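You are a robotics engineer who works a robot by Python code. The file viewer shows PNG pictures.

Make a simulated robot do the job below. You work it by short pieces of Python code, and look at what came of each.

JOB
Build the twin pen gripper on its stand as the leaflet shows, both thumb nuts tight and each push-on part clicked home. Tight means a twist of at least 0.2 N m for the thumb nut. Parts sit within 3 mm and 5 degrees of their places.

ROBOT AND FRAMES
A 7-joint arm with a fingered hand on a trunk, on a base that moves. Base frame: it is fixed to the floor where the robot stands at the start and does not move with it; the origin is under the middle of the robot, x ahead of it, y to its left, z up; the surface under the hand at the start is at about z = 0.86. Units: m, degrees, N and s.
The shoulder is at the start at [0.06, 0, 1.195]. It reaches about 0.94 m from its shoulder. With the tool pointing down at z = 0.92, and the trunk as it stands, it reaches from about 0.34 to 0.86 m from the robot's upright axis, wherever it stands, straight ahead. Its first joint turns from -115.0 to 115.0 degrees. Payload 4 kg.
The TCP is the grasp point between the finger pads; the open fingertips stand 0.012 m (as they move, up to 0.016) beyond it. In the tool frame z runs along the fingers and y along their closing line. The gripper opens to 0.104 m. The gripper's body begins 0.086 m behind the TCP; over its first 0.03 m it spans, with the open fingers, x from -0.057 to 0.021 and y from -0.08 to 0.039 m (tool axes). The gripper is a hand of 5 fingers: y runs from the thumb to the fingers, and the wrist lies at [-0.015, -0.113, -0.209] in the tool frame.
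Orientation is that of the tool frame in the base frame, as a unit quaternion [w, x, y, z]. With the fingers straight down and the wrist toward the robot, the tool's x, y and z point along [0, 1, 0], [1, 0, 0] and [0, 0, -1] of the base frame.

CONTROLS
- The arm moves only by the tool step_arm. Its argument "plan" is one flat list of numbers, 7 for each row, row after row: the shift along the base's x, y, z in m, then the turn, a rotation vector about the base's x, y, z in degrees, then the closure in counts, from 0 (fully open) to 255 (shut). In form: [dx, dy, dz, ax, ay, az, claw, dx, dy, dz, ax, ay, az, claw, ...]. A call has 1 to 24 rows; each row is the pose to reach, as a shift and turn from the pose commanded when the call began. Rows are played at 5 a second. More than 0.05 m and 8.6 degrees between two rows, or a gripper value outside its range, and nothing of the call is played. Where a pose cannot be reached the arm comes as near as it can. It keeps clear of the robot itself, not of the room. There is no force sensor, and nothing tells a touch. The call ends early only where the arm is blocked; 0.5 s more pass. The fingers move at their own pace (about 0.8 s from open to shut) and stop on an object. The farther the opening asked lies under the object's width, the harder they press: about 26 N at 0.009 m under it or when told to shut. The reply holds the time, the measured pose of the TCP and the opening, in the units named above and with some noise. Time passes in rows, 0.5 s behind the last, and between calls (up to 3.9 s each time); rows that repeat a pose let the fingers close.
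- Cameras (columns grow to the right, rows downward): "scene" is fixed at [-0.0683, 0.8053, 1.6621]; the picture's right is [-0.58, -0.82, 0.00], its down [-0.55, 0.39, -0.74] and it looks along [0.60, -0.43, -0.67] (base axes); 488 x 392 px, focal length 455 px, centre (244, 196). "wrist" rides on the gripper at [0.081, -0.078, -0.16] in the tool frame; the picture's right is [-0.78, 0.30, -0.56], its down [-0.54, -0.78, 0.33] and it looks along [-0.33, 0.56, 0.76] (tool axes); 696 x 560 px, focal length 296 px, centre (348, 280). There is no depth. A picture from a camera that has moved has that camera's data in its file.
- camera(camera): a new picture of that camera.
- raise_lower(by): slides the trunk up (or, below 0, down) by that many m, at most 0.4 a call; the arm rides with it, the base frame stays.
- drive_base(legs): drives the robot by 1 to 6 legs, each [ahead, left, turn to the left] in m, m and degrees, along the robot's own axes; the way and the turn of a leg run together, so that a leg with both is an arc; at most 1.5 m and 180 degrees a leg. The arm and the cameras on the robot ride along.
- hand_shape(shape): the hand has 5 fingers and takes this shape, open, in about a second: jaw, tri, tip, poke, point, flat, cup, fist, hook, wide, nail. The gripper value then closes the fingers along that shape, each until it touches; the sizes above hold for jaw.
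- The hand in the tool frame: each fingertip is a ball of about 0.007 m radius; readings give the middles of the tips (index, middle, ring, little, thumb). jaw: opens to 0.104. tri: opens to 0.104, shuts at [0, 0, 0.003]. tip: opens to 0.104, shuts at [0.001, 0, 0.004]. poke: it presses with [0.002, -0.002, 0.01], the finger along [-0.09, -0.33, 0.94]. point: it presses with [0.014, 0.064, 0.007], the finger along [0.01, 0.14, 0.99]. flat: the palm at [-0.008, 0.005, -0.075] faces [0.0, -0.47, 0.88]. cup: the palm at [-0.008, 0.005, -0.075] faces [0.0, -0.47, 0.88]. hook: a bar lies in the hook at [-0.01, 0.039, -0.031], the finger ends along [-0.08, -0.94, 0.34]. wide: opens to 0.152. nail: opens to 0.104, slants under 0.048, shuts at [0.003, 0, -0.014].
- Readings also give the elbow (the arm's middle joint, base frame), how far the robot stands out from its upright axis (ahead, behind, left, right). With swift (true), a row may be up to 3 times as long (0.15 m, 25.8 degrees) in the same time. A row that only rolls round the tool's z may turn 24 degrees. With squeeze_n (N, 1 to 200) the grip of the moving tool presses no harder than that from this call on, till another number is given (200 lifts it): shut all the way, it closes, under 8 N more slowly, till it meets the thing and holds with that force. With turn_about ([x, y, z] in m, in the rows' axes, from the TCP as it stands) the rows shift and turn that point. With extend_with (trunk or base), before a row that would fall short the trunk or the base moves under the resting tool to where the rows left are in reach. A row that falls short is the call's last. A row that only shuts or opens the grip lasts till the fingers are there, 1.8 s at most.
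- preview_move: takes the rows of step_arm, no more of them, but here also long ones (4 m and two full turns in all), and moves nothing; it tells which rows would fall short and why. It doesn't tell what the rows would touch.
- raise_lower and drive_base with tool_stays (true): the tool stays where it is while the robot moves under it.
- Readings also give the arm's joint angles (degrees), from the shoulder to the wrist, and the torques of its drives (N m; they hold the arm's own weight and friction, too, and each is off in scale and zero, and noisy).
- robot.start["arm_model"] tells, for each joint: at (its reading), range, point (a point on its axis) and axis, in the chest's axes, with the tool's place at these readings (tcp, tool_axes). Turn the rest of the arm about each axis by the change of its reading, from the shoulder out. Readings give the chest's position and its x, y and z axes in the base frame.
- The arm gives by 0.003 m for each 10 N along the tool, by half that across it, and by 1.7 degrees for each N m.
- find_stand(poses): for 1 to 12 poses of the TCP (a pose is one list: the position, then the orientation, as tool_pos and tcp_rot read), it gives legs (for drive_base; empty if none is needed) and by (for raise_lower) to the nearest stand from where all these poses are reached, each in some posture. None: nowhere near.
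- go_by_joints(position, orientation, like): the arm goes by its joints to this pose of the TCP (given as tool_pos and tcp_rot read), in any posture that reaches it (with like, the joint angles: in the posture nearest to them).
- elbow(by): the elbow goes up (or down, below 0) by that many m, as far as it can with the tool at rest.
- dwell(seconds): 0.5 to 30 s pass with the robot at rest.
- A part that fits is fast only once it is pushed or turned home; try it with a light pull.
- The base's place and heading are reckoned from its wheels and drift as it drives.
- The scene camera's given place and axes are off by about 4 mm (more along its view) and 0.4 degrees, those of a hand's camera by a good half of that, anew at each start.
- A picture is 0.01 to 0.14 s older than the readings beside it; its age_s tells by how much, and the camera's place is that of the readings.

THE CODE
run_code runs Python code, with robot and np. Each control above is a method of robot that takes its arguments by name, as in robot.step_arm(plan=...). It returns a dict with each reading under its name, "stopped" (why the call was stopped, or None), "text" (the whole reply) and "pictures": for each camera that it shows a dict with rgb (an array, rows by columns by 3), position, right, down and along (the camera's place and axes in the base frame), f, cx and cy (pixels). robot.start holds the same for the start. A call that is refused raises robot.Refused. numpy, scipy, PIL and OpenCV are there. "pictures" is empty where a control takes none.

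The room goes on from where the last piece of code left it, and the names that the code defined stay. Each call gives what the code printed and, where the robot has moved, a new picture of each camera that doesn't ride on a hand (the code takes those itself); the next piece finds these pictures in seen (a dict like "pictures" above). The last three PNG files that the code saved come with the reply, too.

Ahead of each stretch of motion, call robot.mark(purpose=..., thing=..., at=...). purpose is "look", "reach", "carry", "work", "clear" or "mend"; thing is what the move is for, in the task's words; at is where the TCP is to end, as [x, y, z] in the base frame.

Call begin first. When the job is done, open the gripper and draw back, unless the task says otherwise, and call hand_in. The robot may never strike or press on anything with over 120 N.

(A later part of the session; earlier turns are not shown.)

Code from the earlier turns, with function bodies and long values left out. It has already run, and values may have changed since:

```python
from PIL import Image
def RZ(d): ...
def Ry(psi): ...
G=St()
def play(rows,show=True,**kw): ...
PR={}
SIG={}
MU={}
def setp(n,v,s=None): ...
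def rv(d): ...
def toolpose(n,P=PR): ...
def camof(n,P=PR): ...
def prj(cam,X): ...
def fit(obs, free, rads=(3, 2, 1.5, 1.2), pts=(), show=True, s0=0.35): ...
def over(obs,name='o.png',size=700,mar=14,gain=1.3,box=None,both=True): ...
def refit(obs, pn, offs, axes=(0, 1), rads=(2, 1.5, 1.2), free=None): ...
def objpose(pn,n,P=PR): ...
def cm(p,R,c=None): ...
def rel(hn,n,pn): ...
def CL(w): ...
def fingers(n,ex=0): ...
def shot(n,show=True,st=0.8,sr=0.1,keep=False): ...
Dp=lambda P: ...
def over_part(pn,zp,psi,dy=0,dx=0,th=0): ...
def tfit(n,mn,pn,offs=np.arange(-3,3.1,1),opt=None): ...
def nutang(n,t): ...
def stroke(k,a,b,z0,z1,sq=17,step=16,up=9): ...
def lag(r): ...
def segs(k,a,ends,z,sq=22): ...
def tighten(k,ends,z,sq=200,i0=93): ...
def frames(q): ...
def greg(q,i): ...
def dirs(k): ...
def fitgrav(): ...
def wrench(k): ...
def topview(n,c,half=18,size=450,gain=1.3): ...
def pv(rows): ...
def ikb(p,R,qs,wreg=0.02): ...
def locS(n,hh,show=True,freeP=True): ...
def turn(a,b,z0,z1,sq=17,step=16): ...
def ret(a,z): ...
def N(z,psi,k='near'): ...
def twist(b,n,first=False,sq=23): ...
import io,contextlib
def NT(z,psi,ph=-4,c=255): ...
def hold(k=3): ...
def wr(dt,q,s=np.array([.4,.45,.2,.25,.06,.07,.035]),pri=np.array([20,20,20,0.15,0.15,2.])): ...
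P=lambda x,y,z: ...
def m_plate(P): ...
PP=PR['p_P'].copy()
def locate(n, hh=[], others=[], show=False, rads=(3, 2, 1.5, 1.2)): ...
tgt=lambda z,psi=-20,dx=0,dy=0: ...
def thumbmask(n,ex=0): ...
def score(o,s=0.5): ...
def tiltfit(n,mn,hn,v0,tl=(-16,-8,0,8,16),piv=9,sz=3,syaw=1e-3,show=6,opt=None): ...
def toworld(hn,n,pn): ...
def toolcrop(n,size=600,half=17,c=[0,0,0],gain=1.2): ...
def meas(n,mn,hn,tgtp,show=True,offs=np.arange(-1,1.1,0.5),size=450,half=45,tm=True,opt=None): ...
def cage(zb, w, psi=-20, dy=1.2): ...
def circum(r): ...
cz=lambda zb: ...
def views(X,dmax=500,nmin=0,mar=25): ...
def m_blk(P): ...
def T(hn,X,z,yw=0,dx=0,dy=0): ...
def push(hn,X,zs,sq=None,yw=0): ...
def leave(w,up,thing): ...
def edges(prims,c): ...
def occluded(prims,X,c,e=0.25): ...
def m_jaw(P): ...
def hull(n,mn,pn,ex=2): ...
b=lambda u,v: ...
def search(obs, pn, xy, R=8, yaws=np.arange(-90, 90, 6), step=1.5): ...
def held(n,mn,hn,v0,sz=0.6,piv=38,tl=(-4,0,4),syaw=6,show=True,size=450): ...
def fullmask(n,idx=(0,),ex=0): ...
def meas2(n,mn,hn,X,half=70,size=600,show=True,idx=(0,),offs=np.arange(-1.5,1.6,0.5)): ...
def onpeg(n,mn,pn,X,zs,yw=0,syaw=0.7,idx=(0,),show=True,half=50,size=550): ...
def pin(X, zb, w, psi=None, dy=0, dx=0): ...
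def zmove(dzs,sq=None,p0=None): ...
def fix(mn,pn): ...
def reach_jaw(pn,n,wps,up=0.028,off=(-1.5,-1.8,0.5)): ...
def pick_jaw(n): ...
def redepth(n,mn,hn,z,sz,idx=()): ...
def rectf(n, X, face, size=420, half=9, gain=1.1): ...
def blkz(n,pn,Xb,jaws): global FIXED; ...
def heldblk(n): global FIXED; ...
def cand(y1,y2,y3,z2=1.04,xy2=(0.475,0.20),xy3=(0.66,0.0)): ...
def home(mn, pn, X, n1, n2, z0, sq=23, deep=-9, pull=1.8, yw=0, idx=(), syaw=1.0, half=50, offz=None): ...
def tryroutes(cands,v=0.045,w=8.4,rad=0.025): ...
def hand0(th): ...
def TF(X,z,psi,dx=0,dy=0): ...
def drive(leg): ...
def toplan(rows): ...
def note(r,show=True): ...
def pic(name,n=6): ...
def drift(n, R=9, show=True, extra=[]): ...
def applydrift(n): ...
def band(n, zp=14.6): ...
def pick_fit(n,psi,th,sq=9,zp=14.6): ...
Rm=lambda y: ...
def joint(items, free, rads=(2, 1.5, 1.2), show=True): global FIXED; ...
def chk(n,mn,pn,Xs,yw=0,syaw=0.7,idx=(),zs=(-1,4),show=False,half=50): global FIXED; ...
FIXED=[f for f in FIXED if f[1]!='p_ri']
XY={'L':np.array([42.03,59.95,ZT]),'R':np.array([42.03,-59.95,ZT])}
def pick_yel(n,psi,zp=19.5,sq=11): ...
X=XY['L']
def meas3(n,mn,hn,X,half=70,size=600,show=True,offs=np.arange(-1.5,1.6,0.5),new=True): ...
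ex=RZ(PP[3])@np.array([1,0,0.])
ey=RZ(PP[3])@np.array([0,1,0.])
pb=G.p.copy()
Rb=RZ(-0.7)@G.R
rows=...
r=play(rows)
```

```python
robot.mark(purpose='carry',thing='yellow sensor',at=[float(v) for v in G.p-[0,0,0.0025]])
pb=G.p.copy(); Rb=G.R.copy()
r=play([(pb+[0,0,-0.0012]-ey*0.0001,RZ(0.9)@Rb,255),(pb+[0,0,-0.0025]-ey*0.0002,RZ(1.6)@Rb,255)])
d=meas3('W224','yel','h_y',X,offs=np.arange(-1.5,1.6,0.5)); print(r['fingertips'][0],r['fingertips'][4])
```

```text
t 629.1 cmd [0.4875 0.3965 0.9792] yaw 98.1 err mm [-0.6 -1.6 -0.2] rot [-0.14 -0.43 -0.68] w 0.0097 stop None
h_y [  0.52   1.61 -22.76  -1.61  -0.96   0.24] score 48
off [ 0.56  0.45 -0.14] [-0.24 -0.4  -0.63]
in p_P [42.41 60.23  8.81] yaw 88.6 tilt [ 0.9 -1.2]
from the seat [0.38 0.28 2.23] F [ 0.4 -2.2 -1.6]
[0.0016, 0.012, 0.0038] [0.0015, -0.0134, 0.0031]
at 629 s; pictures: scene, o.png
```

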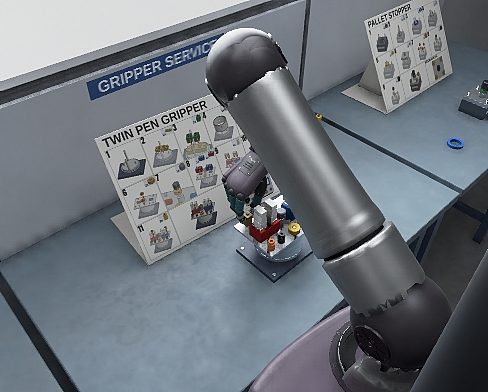

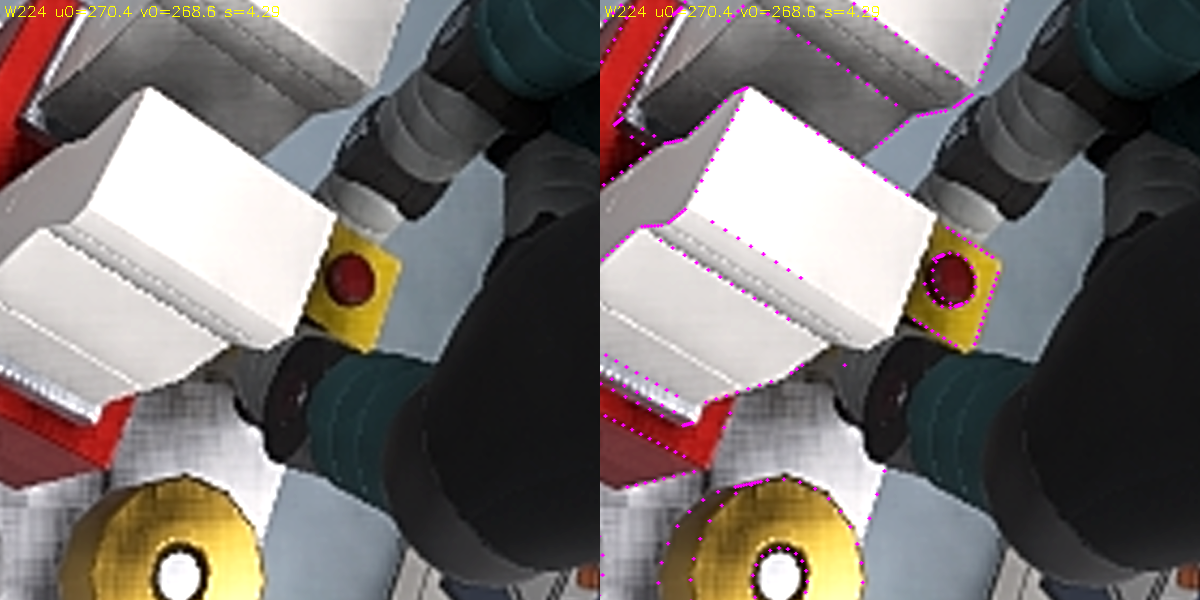

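```python
def onpeg2(n,mn,pn,X,zs=(-1,5),yw=90,syaw=2,show=True,half=45,size=450):
    fingers(n); setp(pn,[*P(X[0],X[1],X[2]+np.mean(zs)),PP[3]+yw,0,0],[0.25,0.25,6,syaw,0.7,0.7]); locate(n,hull(n,mn,pn,6)); p=G.pics[n]; off=toolpose(n)[0]-p['cp']*1000
    fullmask(n,()); hj=[]; cam=camof(n)[0]
    for m_,p_ in FIXED:
        if m_ in('jaw','blk') and p_!=pn and np.linalg.norm(objpose(p_,n)[0][:2]-cam[:2])<np.linalg.norm(objpose(pn,n)[0][:2]-cam[:2]): hj+=hull(n,m_,p_,2)
    o=(n,mn,pn,{'not':hj})
    with contextlib.redirect_stdout(io.StringIO()): refit([o],pn,np.arange(zs[0],zs[1]+.1,0.5)-np.mean(zs),axes=(2,)); d=rel(pn,n,'p_P')
    print(n,'on peg',(d-X).round(2),'yaw,tilt',(PR[pn][3:]-[PP[3],0,0]).round(1),'score %.0f'%score(o),'| tcp over the seat %.2f'%(toolpose(n)[0][2]-P(*X)[2]),'off',off.round(1))
    if show: over([o],size=size,box=(*prj(camof(n),objpose(pn,n)[0]+[0,0,18]),half),gain=1.3)
    return d-X
onpeg2('W224','yel','p_YL',X,show=False)
robot.mark(purpose='work',thing='yellow sensor',at=[float(v) for v in G.p-[0,0,0.0022]])
pz=G.p-[0,0,0.0022]; zmove((-1,-4,-7),20,pz); shot('W225',keep=True,show=False); d=onpeg2('W225','yel','p_YL',X)
```

```text
W224 on peg [-0.04 -0.01  2.2 ] yaw,tilt [89.2  0.3 -0.2] score 47 | tcp over the seat 24.96 off [ 0.6  0.5 -0.2]
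t 629.9 cmd [0.4875 0.3965 0.97  ] yaw 98.1 err mm [ 0.7 -1.1  5.4] rot [-0.14 -0.43 -0.56] w 0.0096 stop None
[0.0016, 0.012, 0.0038] [0.0017, -0.0119, 0.0035] F [  2.5  -1.9 -11.8]
W225 on peg [ 0.02  0.   -0.15] yaw,tilt [89.9 -0.2  0.1] score 39 | tcp over the seat 20.52 off [0.9 0.8 4.6]
at 630 s; pictures: scene, o.png
```

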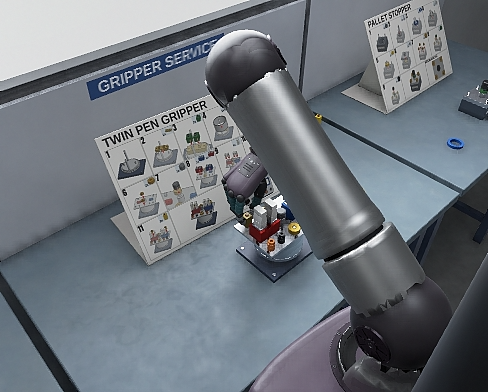

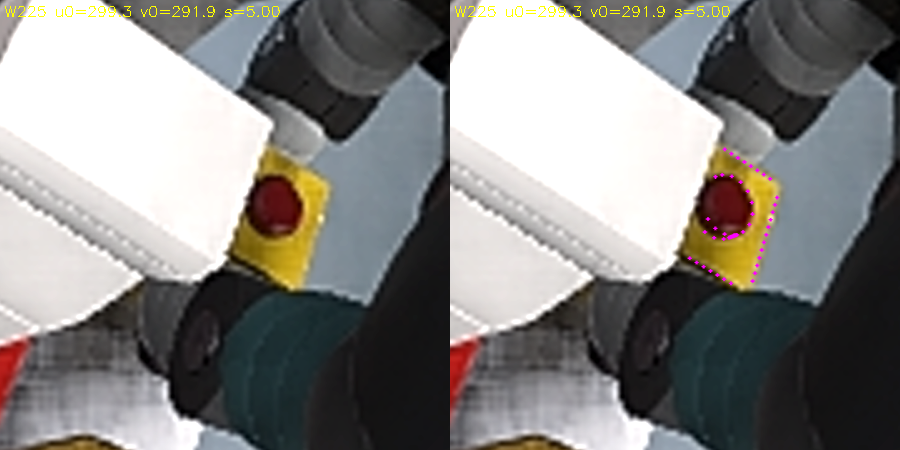

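```python
zt=toolpose('W225')[0][2]+2.6+0.4-pz[2]*1000; print('pull to',round(zt,2))
zmove((zt-4.5,zt-1.5,zt),None,pz); shot('W226',keep=True,show=False); d=onpeg2('W226','yel','p_YL',X)
```

```text
pull to 0.61
t 630.6 cmd [0.4875 0.3965 0.9776] yaw 98.1 err mm [ 0.5 -1.1 -1.7] rot [-0.14 -0.43 -0.56] w 0.0092 stop None
[0.0016, 0.012, 0.0038] [0.0017, -0.0119, 0.0035] F [ 0.7 -3.3 -0.1]
W226 on peg [ 0.02 -0.01 -0.1 ] yaw,tilt [90.2 -0.2  0.1] score 41 | tcp over the seat 21.40 off [ 0.9  0.8 -2.1]
at 631 s; pictures: scene, o.png
```

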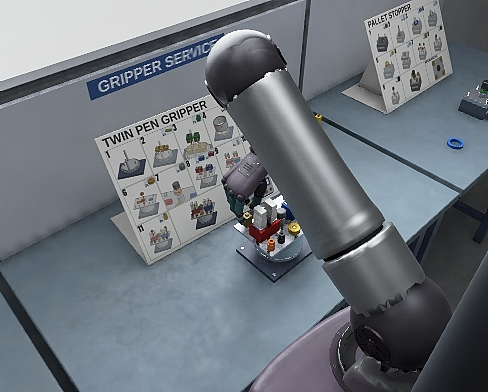

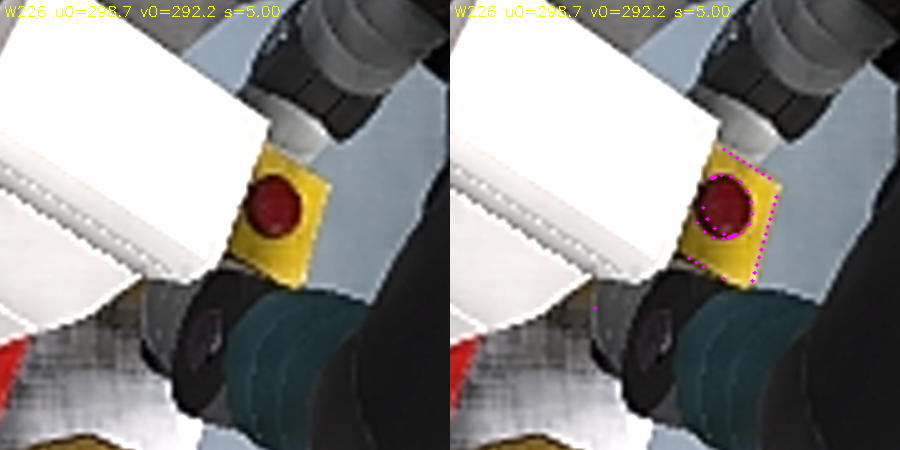

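```python
fix('yel','p_YL')
def ongr(n,u,v,z=859.7):
    c=camof(n); d=c[1]@np.array([(u-348)/c[2],(v-280)/c[2],1]); return (c[0]+d*(z-c[0][2])/d[2]).round(0)
for u,v in((1075,538),(945,325),(1265,485),(745,262),(860,460),(65,332),(38,1012)): print((u,v),ongr('W211',u/2,v/2))
for u,v in((0,715),(1075,1035)): print('table edge',ongr('W218',u/2,v/2))
print(G.r['robot x, y, heading'],G.r['joint angles'])
```

```text
(1075, 538) [ 704. -337.  860.]
(945, 325) [ 896. -304.  860.]
(1265, 485) [ 756. -780.  860.]
(745, 262) [ 911. -113.  860.]
(860, 460) [ 762. -147.  860.]
(65, 332) [796. 194. 860.]
(38, 1012) [603. 184. 860.]
table edge [261. 351. 860.]
table edge [ 318. -101.  860.]
[0.0042, 0.471, -0.3] [-5.7, 54.0, -41.6, 91.4, -118.6, -86.2, 23.0]
at 631 s; pictures: none, as the robot has not moved
```

```python
robot.mark(purpose='clear',thing='yellow sensor',at=[0.52,0.385,1.085])
p0=G.p+[0,0,-0.0017]; play([(p0,G.R,CL(22))],show=False)
r=tryroutes([[(p0+[0,0,0.02],G.R,CL(24)),(p0+ex*0.006+[0,0,0.075],G.R,CL(27)),(np.array([0.52,0.385,1.085]),Ry(72),CL(29))]],v=0.04,w=8.4,rad=0.02)
shot('W227',keep=True,show=False); chk2=FIXED; FIXED=[f for f in FIXED if f[1]!='p_YL']; onpeg2('W227','yel','p_t',X,half=35); FIXED=chk2
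Image.fromarray(G.pics['W227']['rgb']).resize((1392,1120),Image.BICUBIC).save('w.png')
robot.mark(purpose='reach',thing='yellow sensor',at=[float(v) for v in over_part('p_y2',19.5,16.7)[0]])
r=drive([0.018,-0.37,0])
```

```text
t 633.2 cmd [0.52  0.385 1.085] yaw 72.0 err mm [ 1.1 -2.4  0.4] rot [-0.39 -0.29 -0.3 ] w 0.0295 stop None
W227 on peg [ 0.06 -0.16 -0.19] yaw,tilt [90.9 -0.2 -0.1] score 96 | tcp over the seat 130.13 off [ 1.4  0.1 -0.7]
t 635.6 cmd [0.5382 0.0075 1.085 ] yaw 71.7 err mm [-1.6  2.8 -0.4] rot [-0.51 -0.27 -0.12] w 0.0295 stop None
[ 0.0042  0.471  -0.3   ] [ 0.0229  0.0962 -0.6   ] None
at 636 s; pictures: scene, o.png, w.png
```

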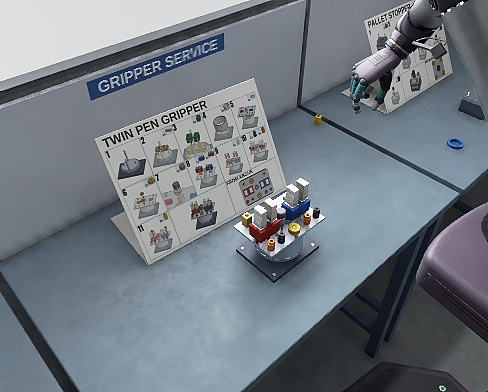

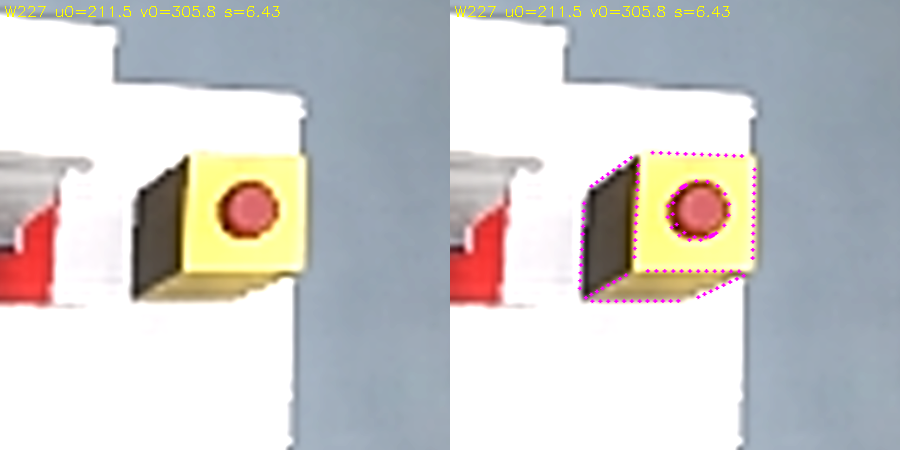

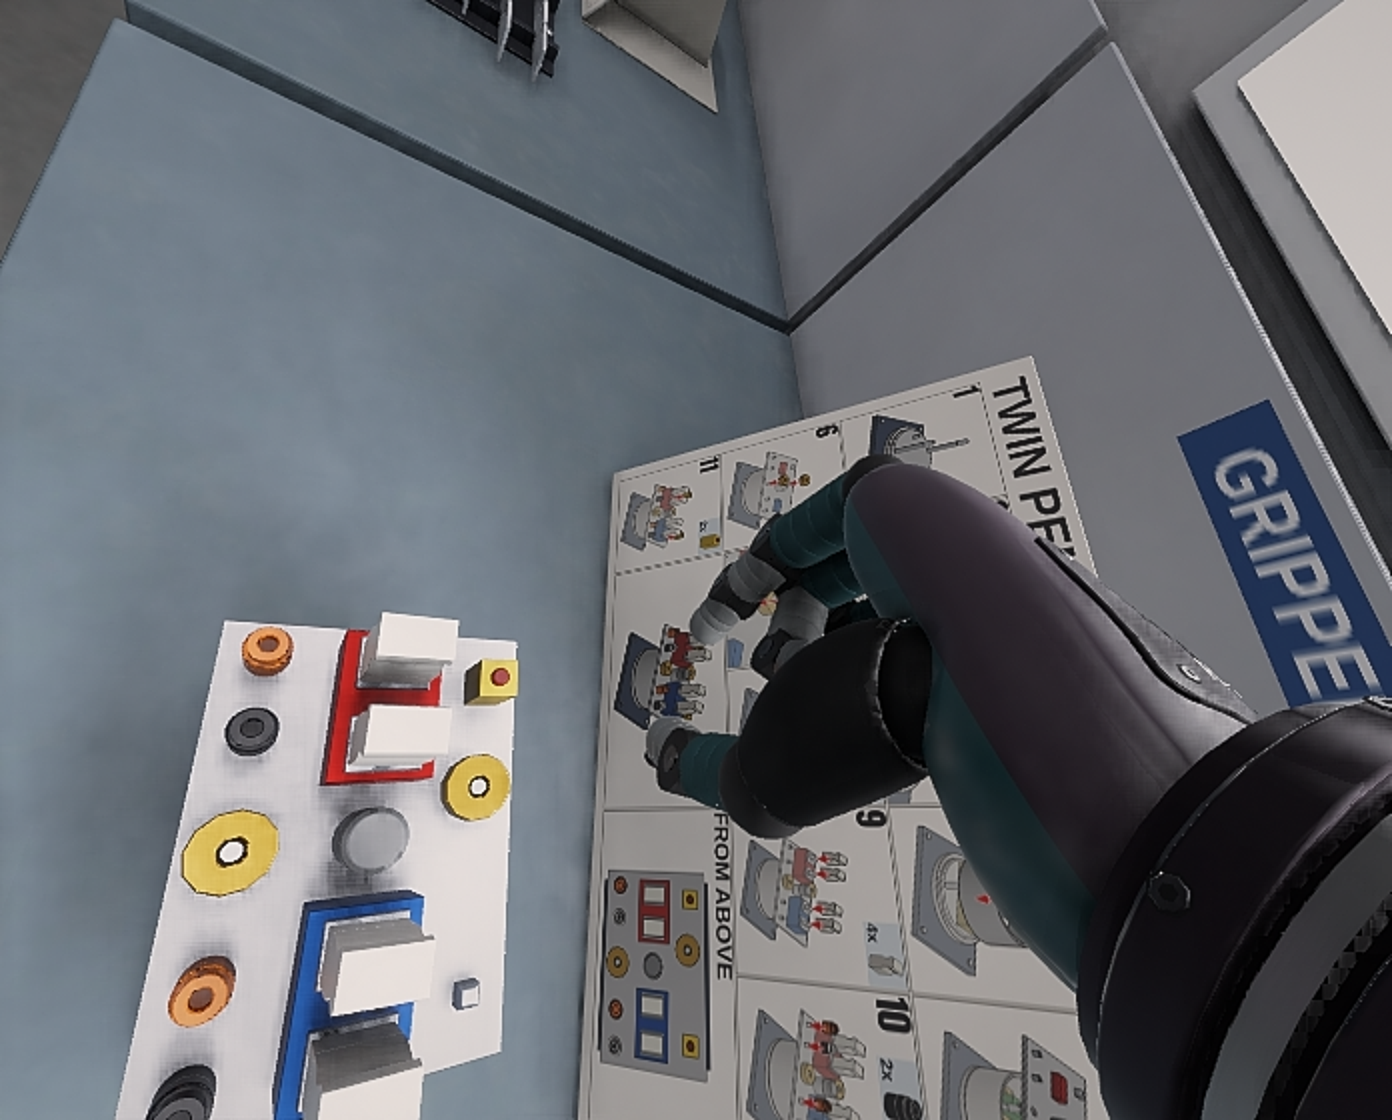

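```python
shot('W228',keep=True); Image.fromarray(G.pics['W228']['rgb']).resize((1392,1120),Image.BICUBIC).save('w.png')
drift('W228',R=9)
```

```text
W228 tcp [ 536.73   10.91 1084.83] off [-1.51  3.41 -0.17] [-0.53 -0.15 -0.13]
e_W228 [-1.05  0.48 -0.01  0.04 -0.12 -0.14] +- [0.23 0.25 0.32 0.05 0.04 0.04]
[('W228', 'plate', 254, 0.32), ('W228', 'nut', 50, 0.26), ('W228', 'nut', 81, 0.21), ('W228', 'cap', 22, 0.43), ('W228', 'blk', 89, 0.22), ('W228', 'blk', 162, 0.22), ('W228', 'jaw', 109, 0.21), ('W228', 'jaw', 168, 0.23), ('W228', 'jaw', 86, 0.25), ('W228', 'fit', 108, 0.19), ('W228', 'fit', 120, 0.21), ('W228', 'jaw', 145, 0.22), ('W228', 'fit', 114, 0.18), ('W228', 'fit', 121, 0.15), ('W228', 'yel', 101, 0.24), ('W228', 'base', 86, 0.3), ('W228', 'stand', 64, 0.29)]
at 636 s; pictures: w.png, o.png
```

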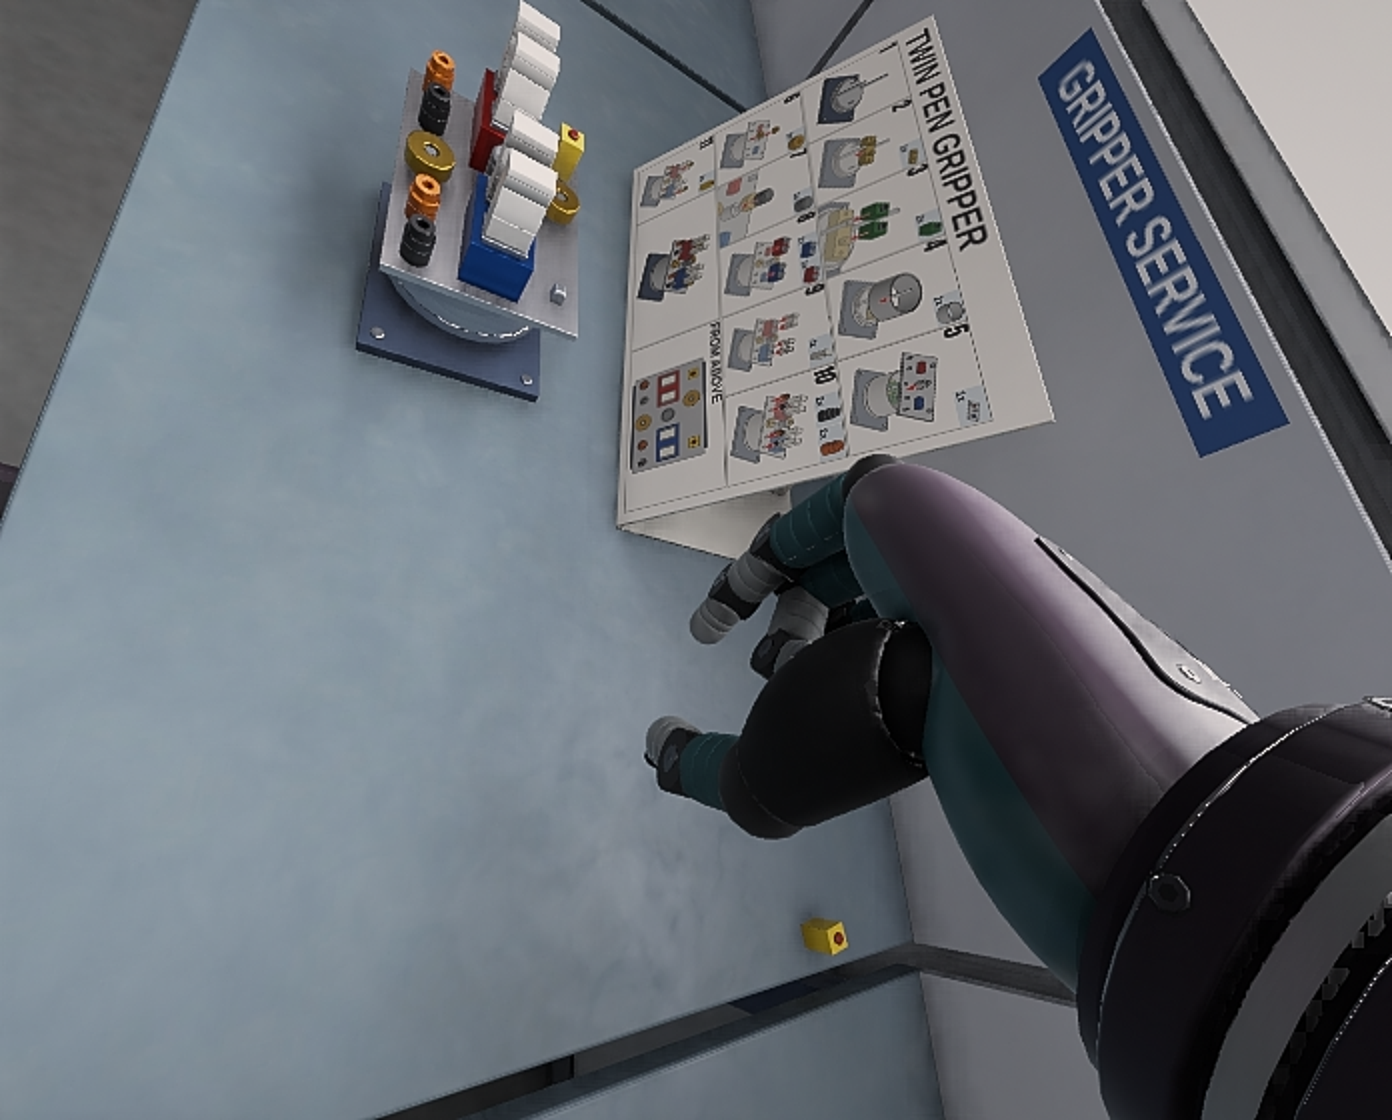

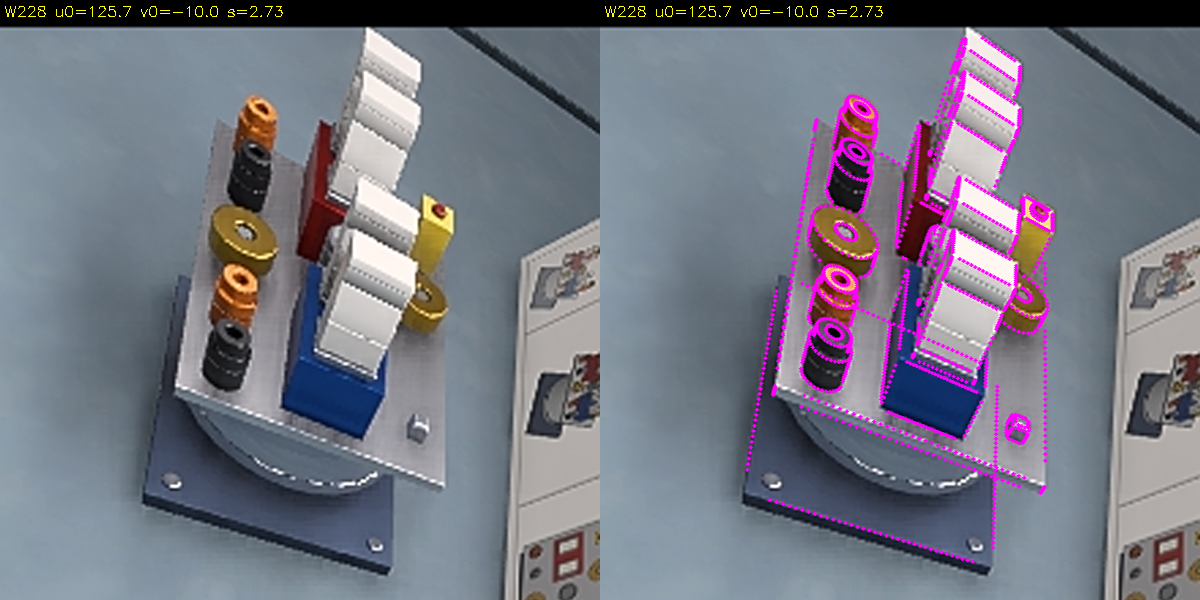

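```python
t,R=toolpose('W228'); applydrift('W228'); G.p=t/1000-np.array([0.0005,-0.0004,-0.0004]); G.off=np.array([0.0,-0.0004,-0.0006]); G.offR=rv([-0.2,0.3,-0.3])
setp('p_y2',PR['p_y2'],[4,4,5]); obs=[('W211','yel','p_y2'),('W228','yel','p_y2')]; fit(obs,['p_y2'],rads=(3,2,1.5,1.2))
ps2=float(PR['p_y2'][2]); pg,Rg=over_part('p_y2',19.5+25,ps2,0,0,0); hv=cm(pg,Rg,CL(29))
robot.mark(purpose='reach',thing='yellow sensor',at=[float(v) for v in over_part('p_y2',19.5,ps2)[0]])
r=tryroutes([[(hv[0]+[-0.012,0.005,0.05],Ry(ps2+3),CL(29)),hv]],v=0.045,w=8.4,rad=0.03)
shot('W229'); o=tfit('W229','yel','p_y2',offs=np.arange(-6,6.1,1)); over([o],size=450,gain=1.1); print(r['joint angles'])
```

```text
drift now [-0.7551  2.478   0.    ] -0.1438488233714144
p_y2 [795.64 -99.71  16.26] +- [0.15 0.13 1.27]
[('W211', 'yel', 140, 0.16), ('W228', 'yel', 138, 0.13)]
t 638.0 cmd [ 0.7956 -0.0993  0.9083] yaw 16.6 err mm [ 3.  -3.2 -0.2] rot [-0.52  0.25 -0.2 ] w 0.0295 stop None
W229 tcp [ 797.59 -100.72  908.82] off [ 1.95 -1.42  0.53] [-0.35  0.43 -0.1 ]
p_t [794.25 -97.93  16.59] +- [0.08 0.08 1.02]
[('W229', 'yel', 135, 0.12)]
[7.2, 83.5, -48.0, 38.4, -91.6, -53.0, 108.5]
at 638 s; pictures: scene, o.png
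```

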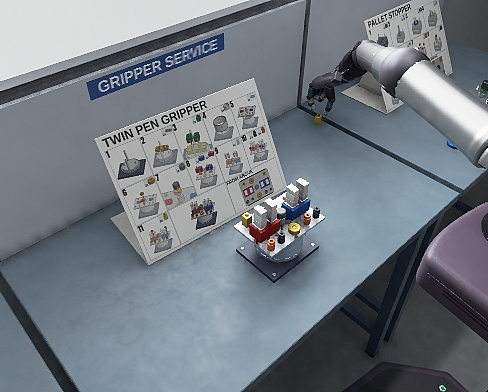

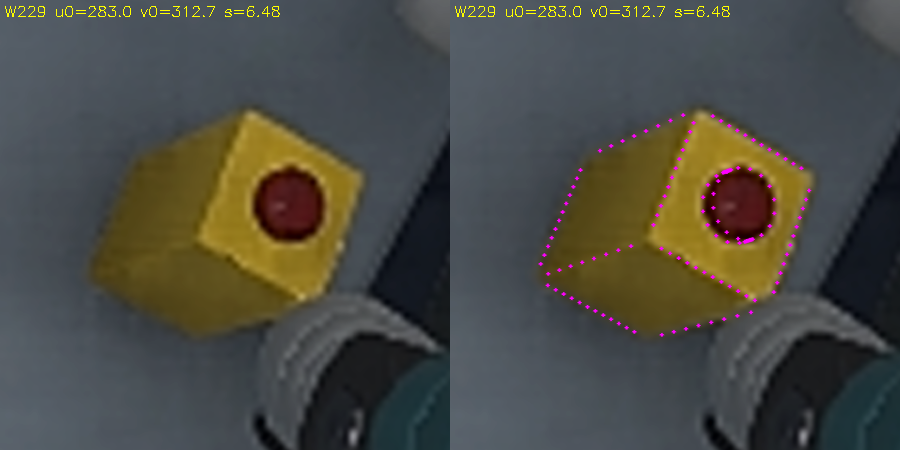

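```python
o=pick_yel('W230',16.5)
```

```text
t 640.3 cmd [ 0.7923 -0.0965  0.8822] yaw 16.6 err mm [ 0.5 -0.9  0.1] rot [-0.74  0.32 -0.27] w 0.0247 stop None
p_t [ 793.89 -100.03   17.37] +- [0.08 0.08 0.79]
[('W230a', 'yel', 132, 0.14)]
middle in the tool frame [-1.98  0.53  3.02] [ 0.3 19.8  4.1] [  0.5 -20.4   2.8]
t 641.8 cmd [ 0.794  -0.0985  0.8825] yaw 16.6 err mm [ 1.5 -0.6  1.6] rot [-0.74  0.32 -0.27] w 0.0119 stop None
[0.0017, 0.0107, 0.0038] [0.0004, -0.014, 0.003] [-1.1 -0.4  2.2]
h_y [ -1.22   1.12 -22.84   3.3    0.36   1.58] +- [0.34 0.27 0.38 0.83 0.53 0.63]
[('W230', 'yel', 124, 0.09)]
at the pinch [-0.69  0.99 -3.35] score 81
at 642 s; pictures: scene, o.png
```

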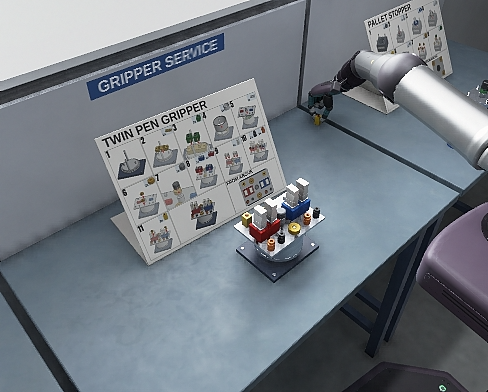

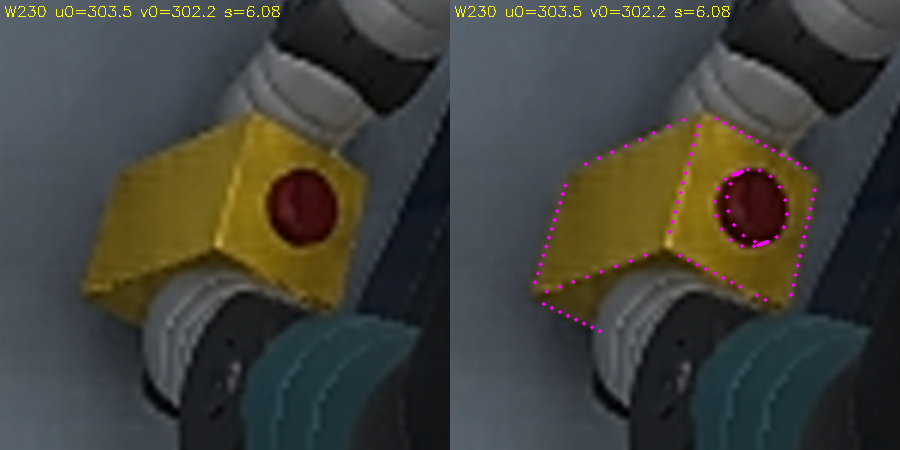

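```python
MU['h_y']=PR['h_y'].copy(); X=XY['R']; G.off=np.array([0.0003,0.0008,0.0]); G.offR=rv([-0.2,-0.4,-0.45])
PR['h_y'][3]-=1.0   # it settled by about this much last time
tg=T('h_y',X,16,90,0.8)
robot.mark(purpose='carry',thing='yellow sensor',at=[float(v) for v in T('h_y',X,0,90)[0]])
c1=[(G.p+[-0.003,0.001,0.045],G.R,255),(np.array([0.61,0.04,1.02]),Ry(58),255),T('h_y',X,60,86,14,-70),T('h_y',X,42,90,3,-2),tg]
r=tryroutes([c1],v=0.042,w=8.2,rad=0.025)
print(r['joint angles'],r['fingertips'][0],r['fingertips'][4],r['width'])
d=meas3('W231','yel','h_y',X,offs=np.arange(-2,2.1,0.5))
```

```text
t 645.4 cmd [0.5027 0.2785 0.993 ] yaw 95.4 err mm [-0.3 -1.8  1.2] rot [-0.41 -0.47 -0.06] w 0.0112 stop None
[-36.1, 45.2, -37.3, 100.6, -106.6, -69.5, 44.6] [0.0017, 0.0107, 0.0038] [0.0007, -0.0139, 0.0034] 0.0112
h_y [ -1.52   1.48 -22.84   1.12   1.13   2.22] score 92
off [-0.32 -1.09  0.81] [-0.56 -0.42  0.05]
in p_P [ 41.59 -62.19  23.39] yaw 89.3 tilt [-1.   0.8]
from the seat [-0.44 -2.24 16.81] F [ 0.4  0.5 -1.9]
at 645 s; pictures: scene, o.png
```

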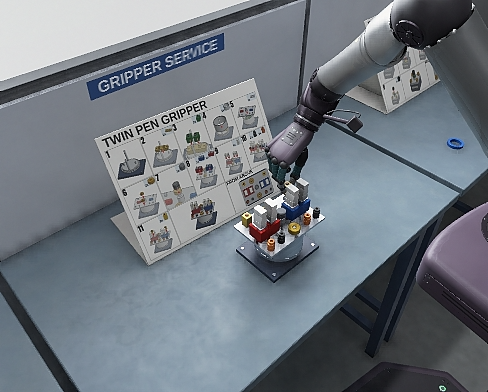

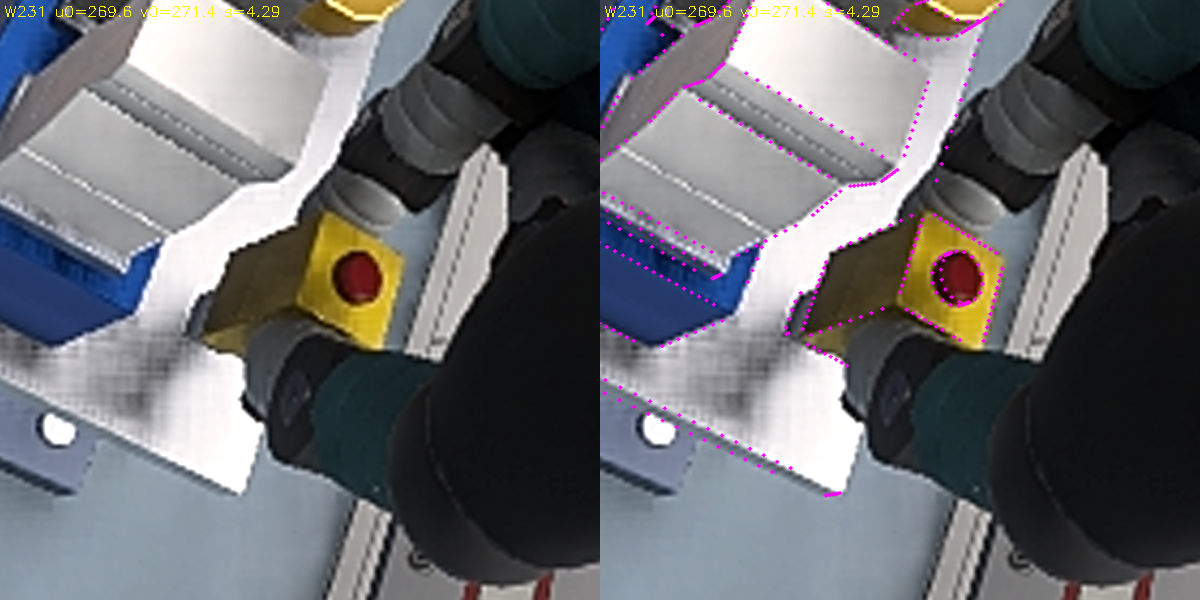

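```python
r=play([T('h_y',X,z,90,0.3,-0.3) for z in(14.8,13.2,11.5)])
d=meas3('W232','yel','h_y',X,offs=np.arange(-1,1.1,0.5))
```

```text
t 646.8 cmd [0.5029 0.2801 0.9877] yaw 96.1 err mm [ 1.2  0.1 -0.7] rot [-0.3  -0.66 -0.29] w 0.0112 stop None
h_y [ -1.54   1.43 -22.83   0.94   0.98   2.22] score 91
off [ 0.3  -0.03 -0.56] [-0.46 -0.56 -0.14]
in p_P [ 43.19 -59.25  16.73] yaw 89.6 tilt [ 0.1 -0.3]
from the seat [ 1.16  0.7  10.15] F [-0.7 -0.6  0.5]
at 647 s; pictures: scene, o.png
```

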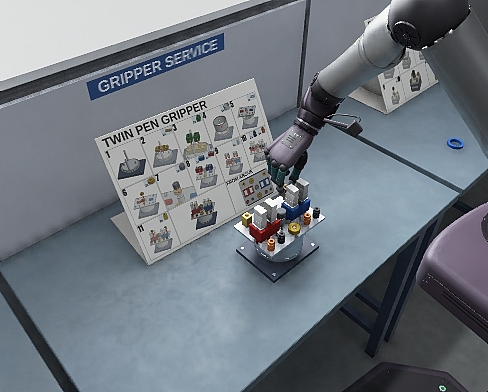

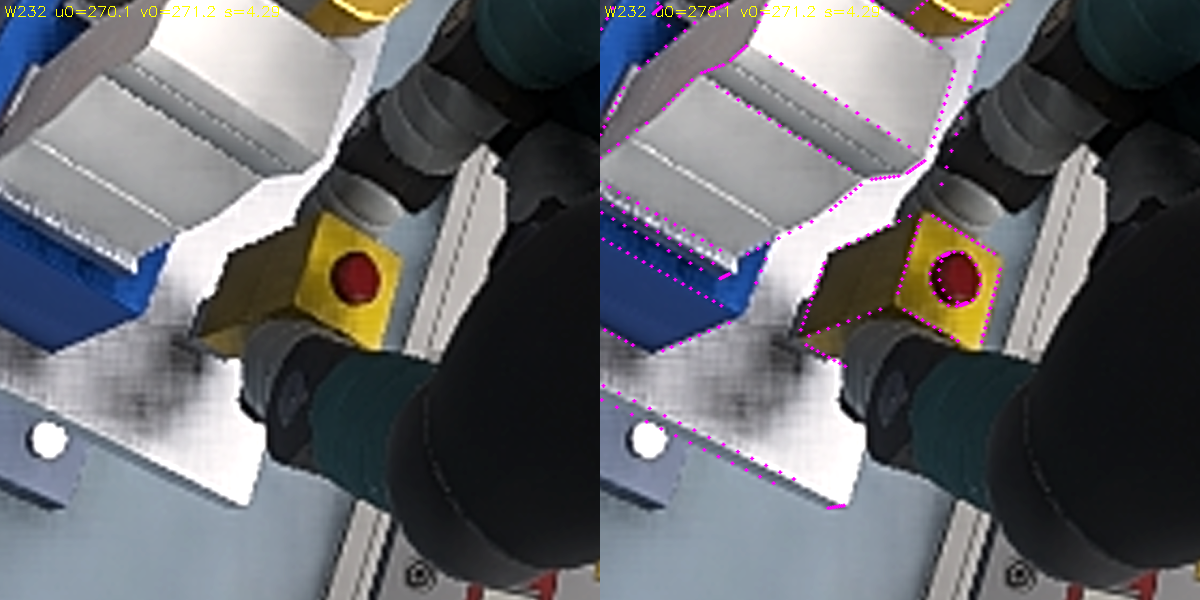

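```python
r=play([T('h_y',X,z,90,0.65,0.35) for z in(9.6,8.2)])
d=meas3('W233','yel','h_y',X,offs=np.arange(-1,1.1,0.5),show=False)
```

```text
t 647.5 cmd [0.5026 0.2797 0.9857] yaw 96.5 err mm [ 1.3 -1.   0.7] rot [ 0.22 -0.24 -0.07] w 0.0112 stop None
h_y [ -1.48   1.44 -22.83   0.97   0.97   2.09] score 96
off [ 0.09 -1.02 -0.4 ] [-0.15 -0.34 -0.06]
in p_P [ 42.27 -60.36  14.94] yaw 90.1 tilt [0.5 0.2]
from the seat [ 0.24 -0.41  8.35] F [ 0.4  0.5 -0.7]
at 647 s; pictures: scene
```

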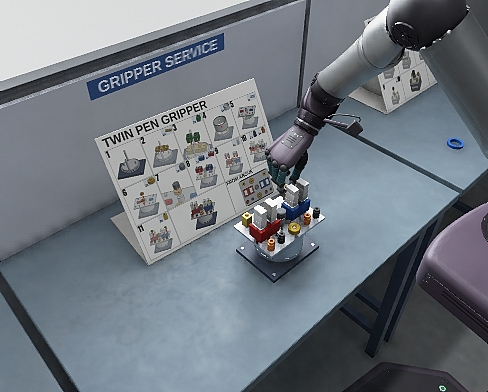

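```python
pb=G.p.copy(); r=play([(pb+ey*0.00015+[0,0,-dz/1000],G.R,255) for dz in(1.7,3.5,5.3)])
d=meas3('W234','yel','h_y',X,offs=np.arange(-1,1.1,0.5)); print(r['fingertips'][0],r['fingertips'][4])
```

```text
t 648.4 cmd [0.5025 0.2799 0.9804] yaw 96.5 err mm [ 0.2 -1.8 -0.3] rot [ 0.23 -0.36 -0.07] w 0.0111 stop None
h_y [ -1.23   1.43 -22.86   0.91   0.87   1.74] score 94
off [ 0.03 -1.25  0.29] [-0.08 -0.41 -0.02]
in p_P [ 42.23 -60.16  10.3 ] yaw 90.1 tilt [0.9 0. ]
from the seat [ 0.2  -0.21  3.72] F [-0.2 -0.  -1.4]
[0.0017, 0.0107, 0.0038] [0.0007, -0.0139, 0.0034]
at 648 s; pictures: scene, o.png
```

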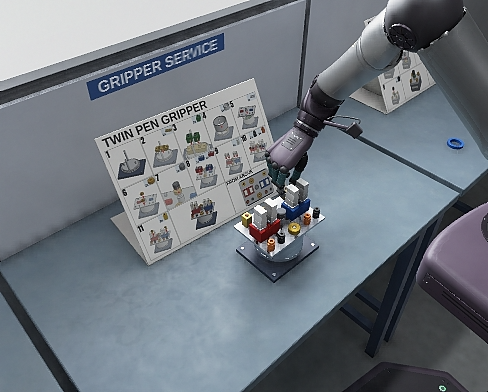

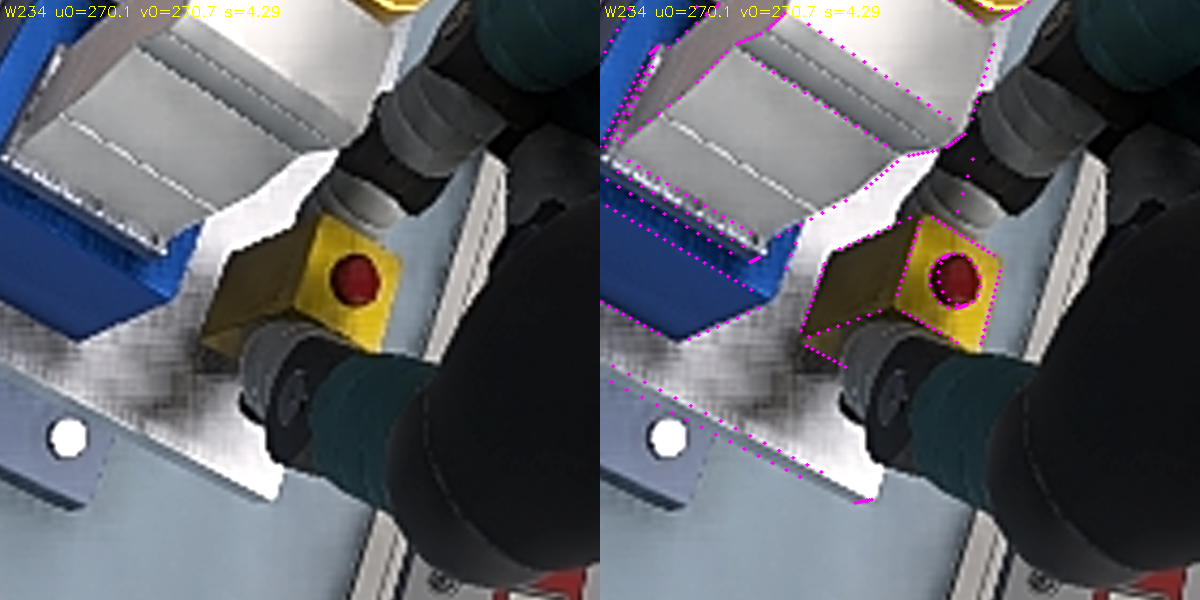

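```python
robot.mark(purpose='work',thing='yellow sensor',at=[float(v) for v in G.p-[0,0,0.0035]])
pz=G.p-[0,0,0.0035]+ey*0.0003; zmove((1.5,-1,-4,-7.3),20,pz); shot('W235',keep=True,show=False); d=onpeg2('W235','yel','p_YR',X,show=False)
if d[2]<0.75:
    zt=toolpose('W235')[0][2]+2.5+0.1-pz[2]*1000; print('pull to',round(zt,2))
    zmove((zt-4.5,zt-1.5,zt),None,pz); shot('W236',keep=True,show=False); d=onpeg2('W236','yel','p_YR',X)
```

```text
t 649.6 cmd [0.5025 0.2802 0.9696] yaw 96.5 err mm [ 1.1 -0.4  6.3] rot [-0.13 -0.15 -0.18] w 0.0102 stop None
[0.0023, 0.0107, 0.0042] [0.0005, -0.013, 0.002] F [  1.4   0.4 -14.4]
W235 on peg [ 0.14 -0.06 -0.01] yaw,tilt [87.5 -0.2 -0.1] score 82 | tcp over the seat 21.04 off [-0.  -1.2  5.5]
pull to 0.8
t 650.5 cmd [0.5025 0.2802 0.9777] yaw 96.5 err mm [ 0.5 -2.5 -1.6] rot [-0.36 -0.04 -0.18] w 0.0099 stop None
[0.0012, 0.0109, 0.0035] [0.0014, -0.0128, 0.0036] F [ 1.3 -1.4  0.8]
W236 on peg [ 0.15 -0.05  0.05] yaw,tilt [87.4 -0.3 -0. ] score 83 | tcp over the seat 22.19 off [-0.1 -1.  -1.5]
at 651 s; pictures: scene, o.png
```

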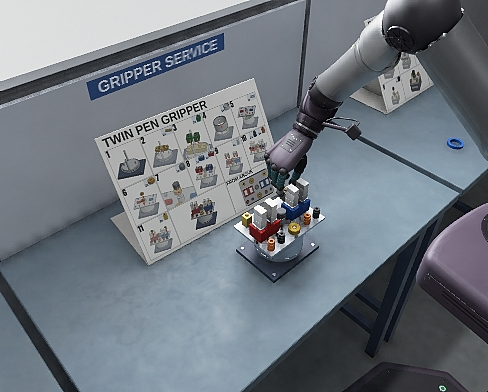

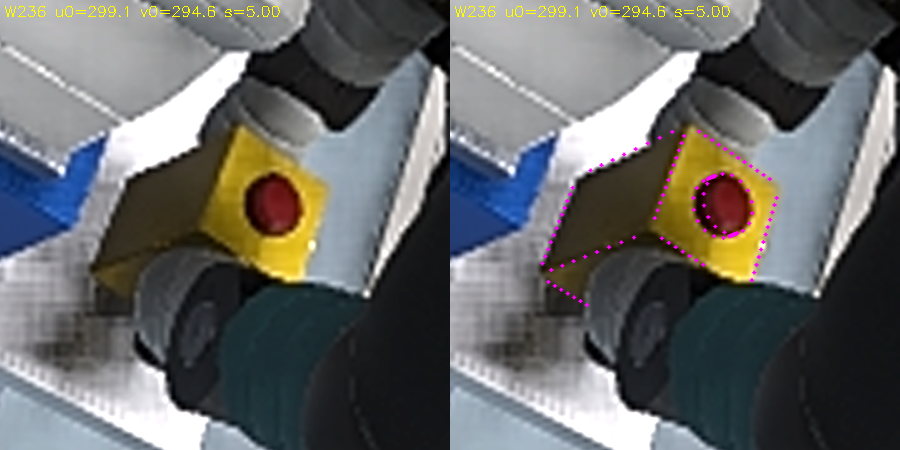

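```python
fix('yel','p_YR')
robot.mark(purpose='clear',thing='yellow sensor',at=[0.47,0.10,1.03])
p0=G.p+[0,0,-0.0014]; play([(p0,G.R,CL(23))],show=False)
r=tryroutes([[(p0+[0,0,0.02],G.R,CL(26)),(p0+ex*0.008+[0,-0.008,0.045],G.R,CL(30)),(np.array([0.515,0.17,1.035]),Ry(85),CL(50)),(np.array([0.47,0.10,1.03]),Ry(62),0)]],v=0.04,w=8.4,rad=0.02)
shot('W237',keep=True); Image.fromarray(G.pics['W237']['rgb']).resize((1392,1120),Image.BICUBIC).save('w.png'); print(r['width'])
```

```text
t 653.5 cmd [0.47 0.1  1.03] yaw 62.0 err mm [ 2.4 -2.7  0.2] rot [-0.14 -0.08 -0.16] w 0.0936 stop None
W237 tcp [ 470.44   98.94 1030.7 ] off [ 0.44 -1.06  0.7 ] [-0.26  0.08 -0.17]
0.0936
at 654 s; pictures: scene, w.png
```

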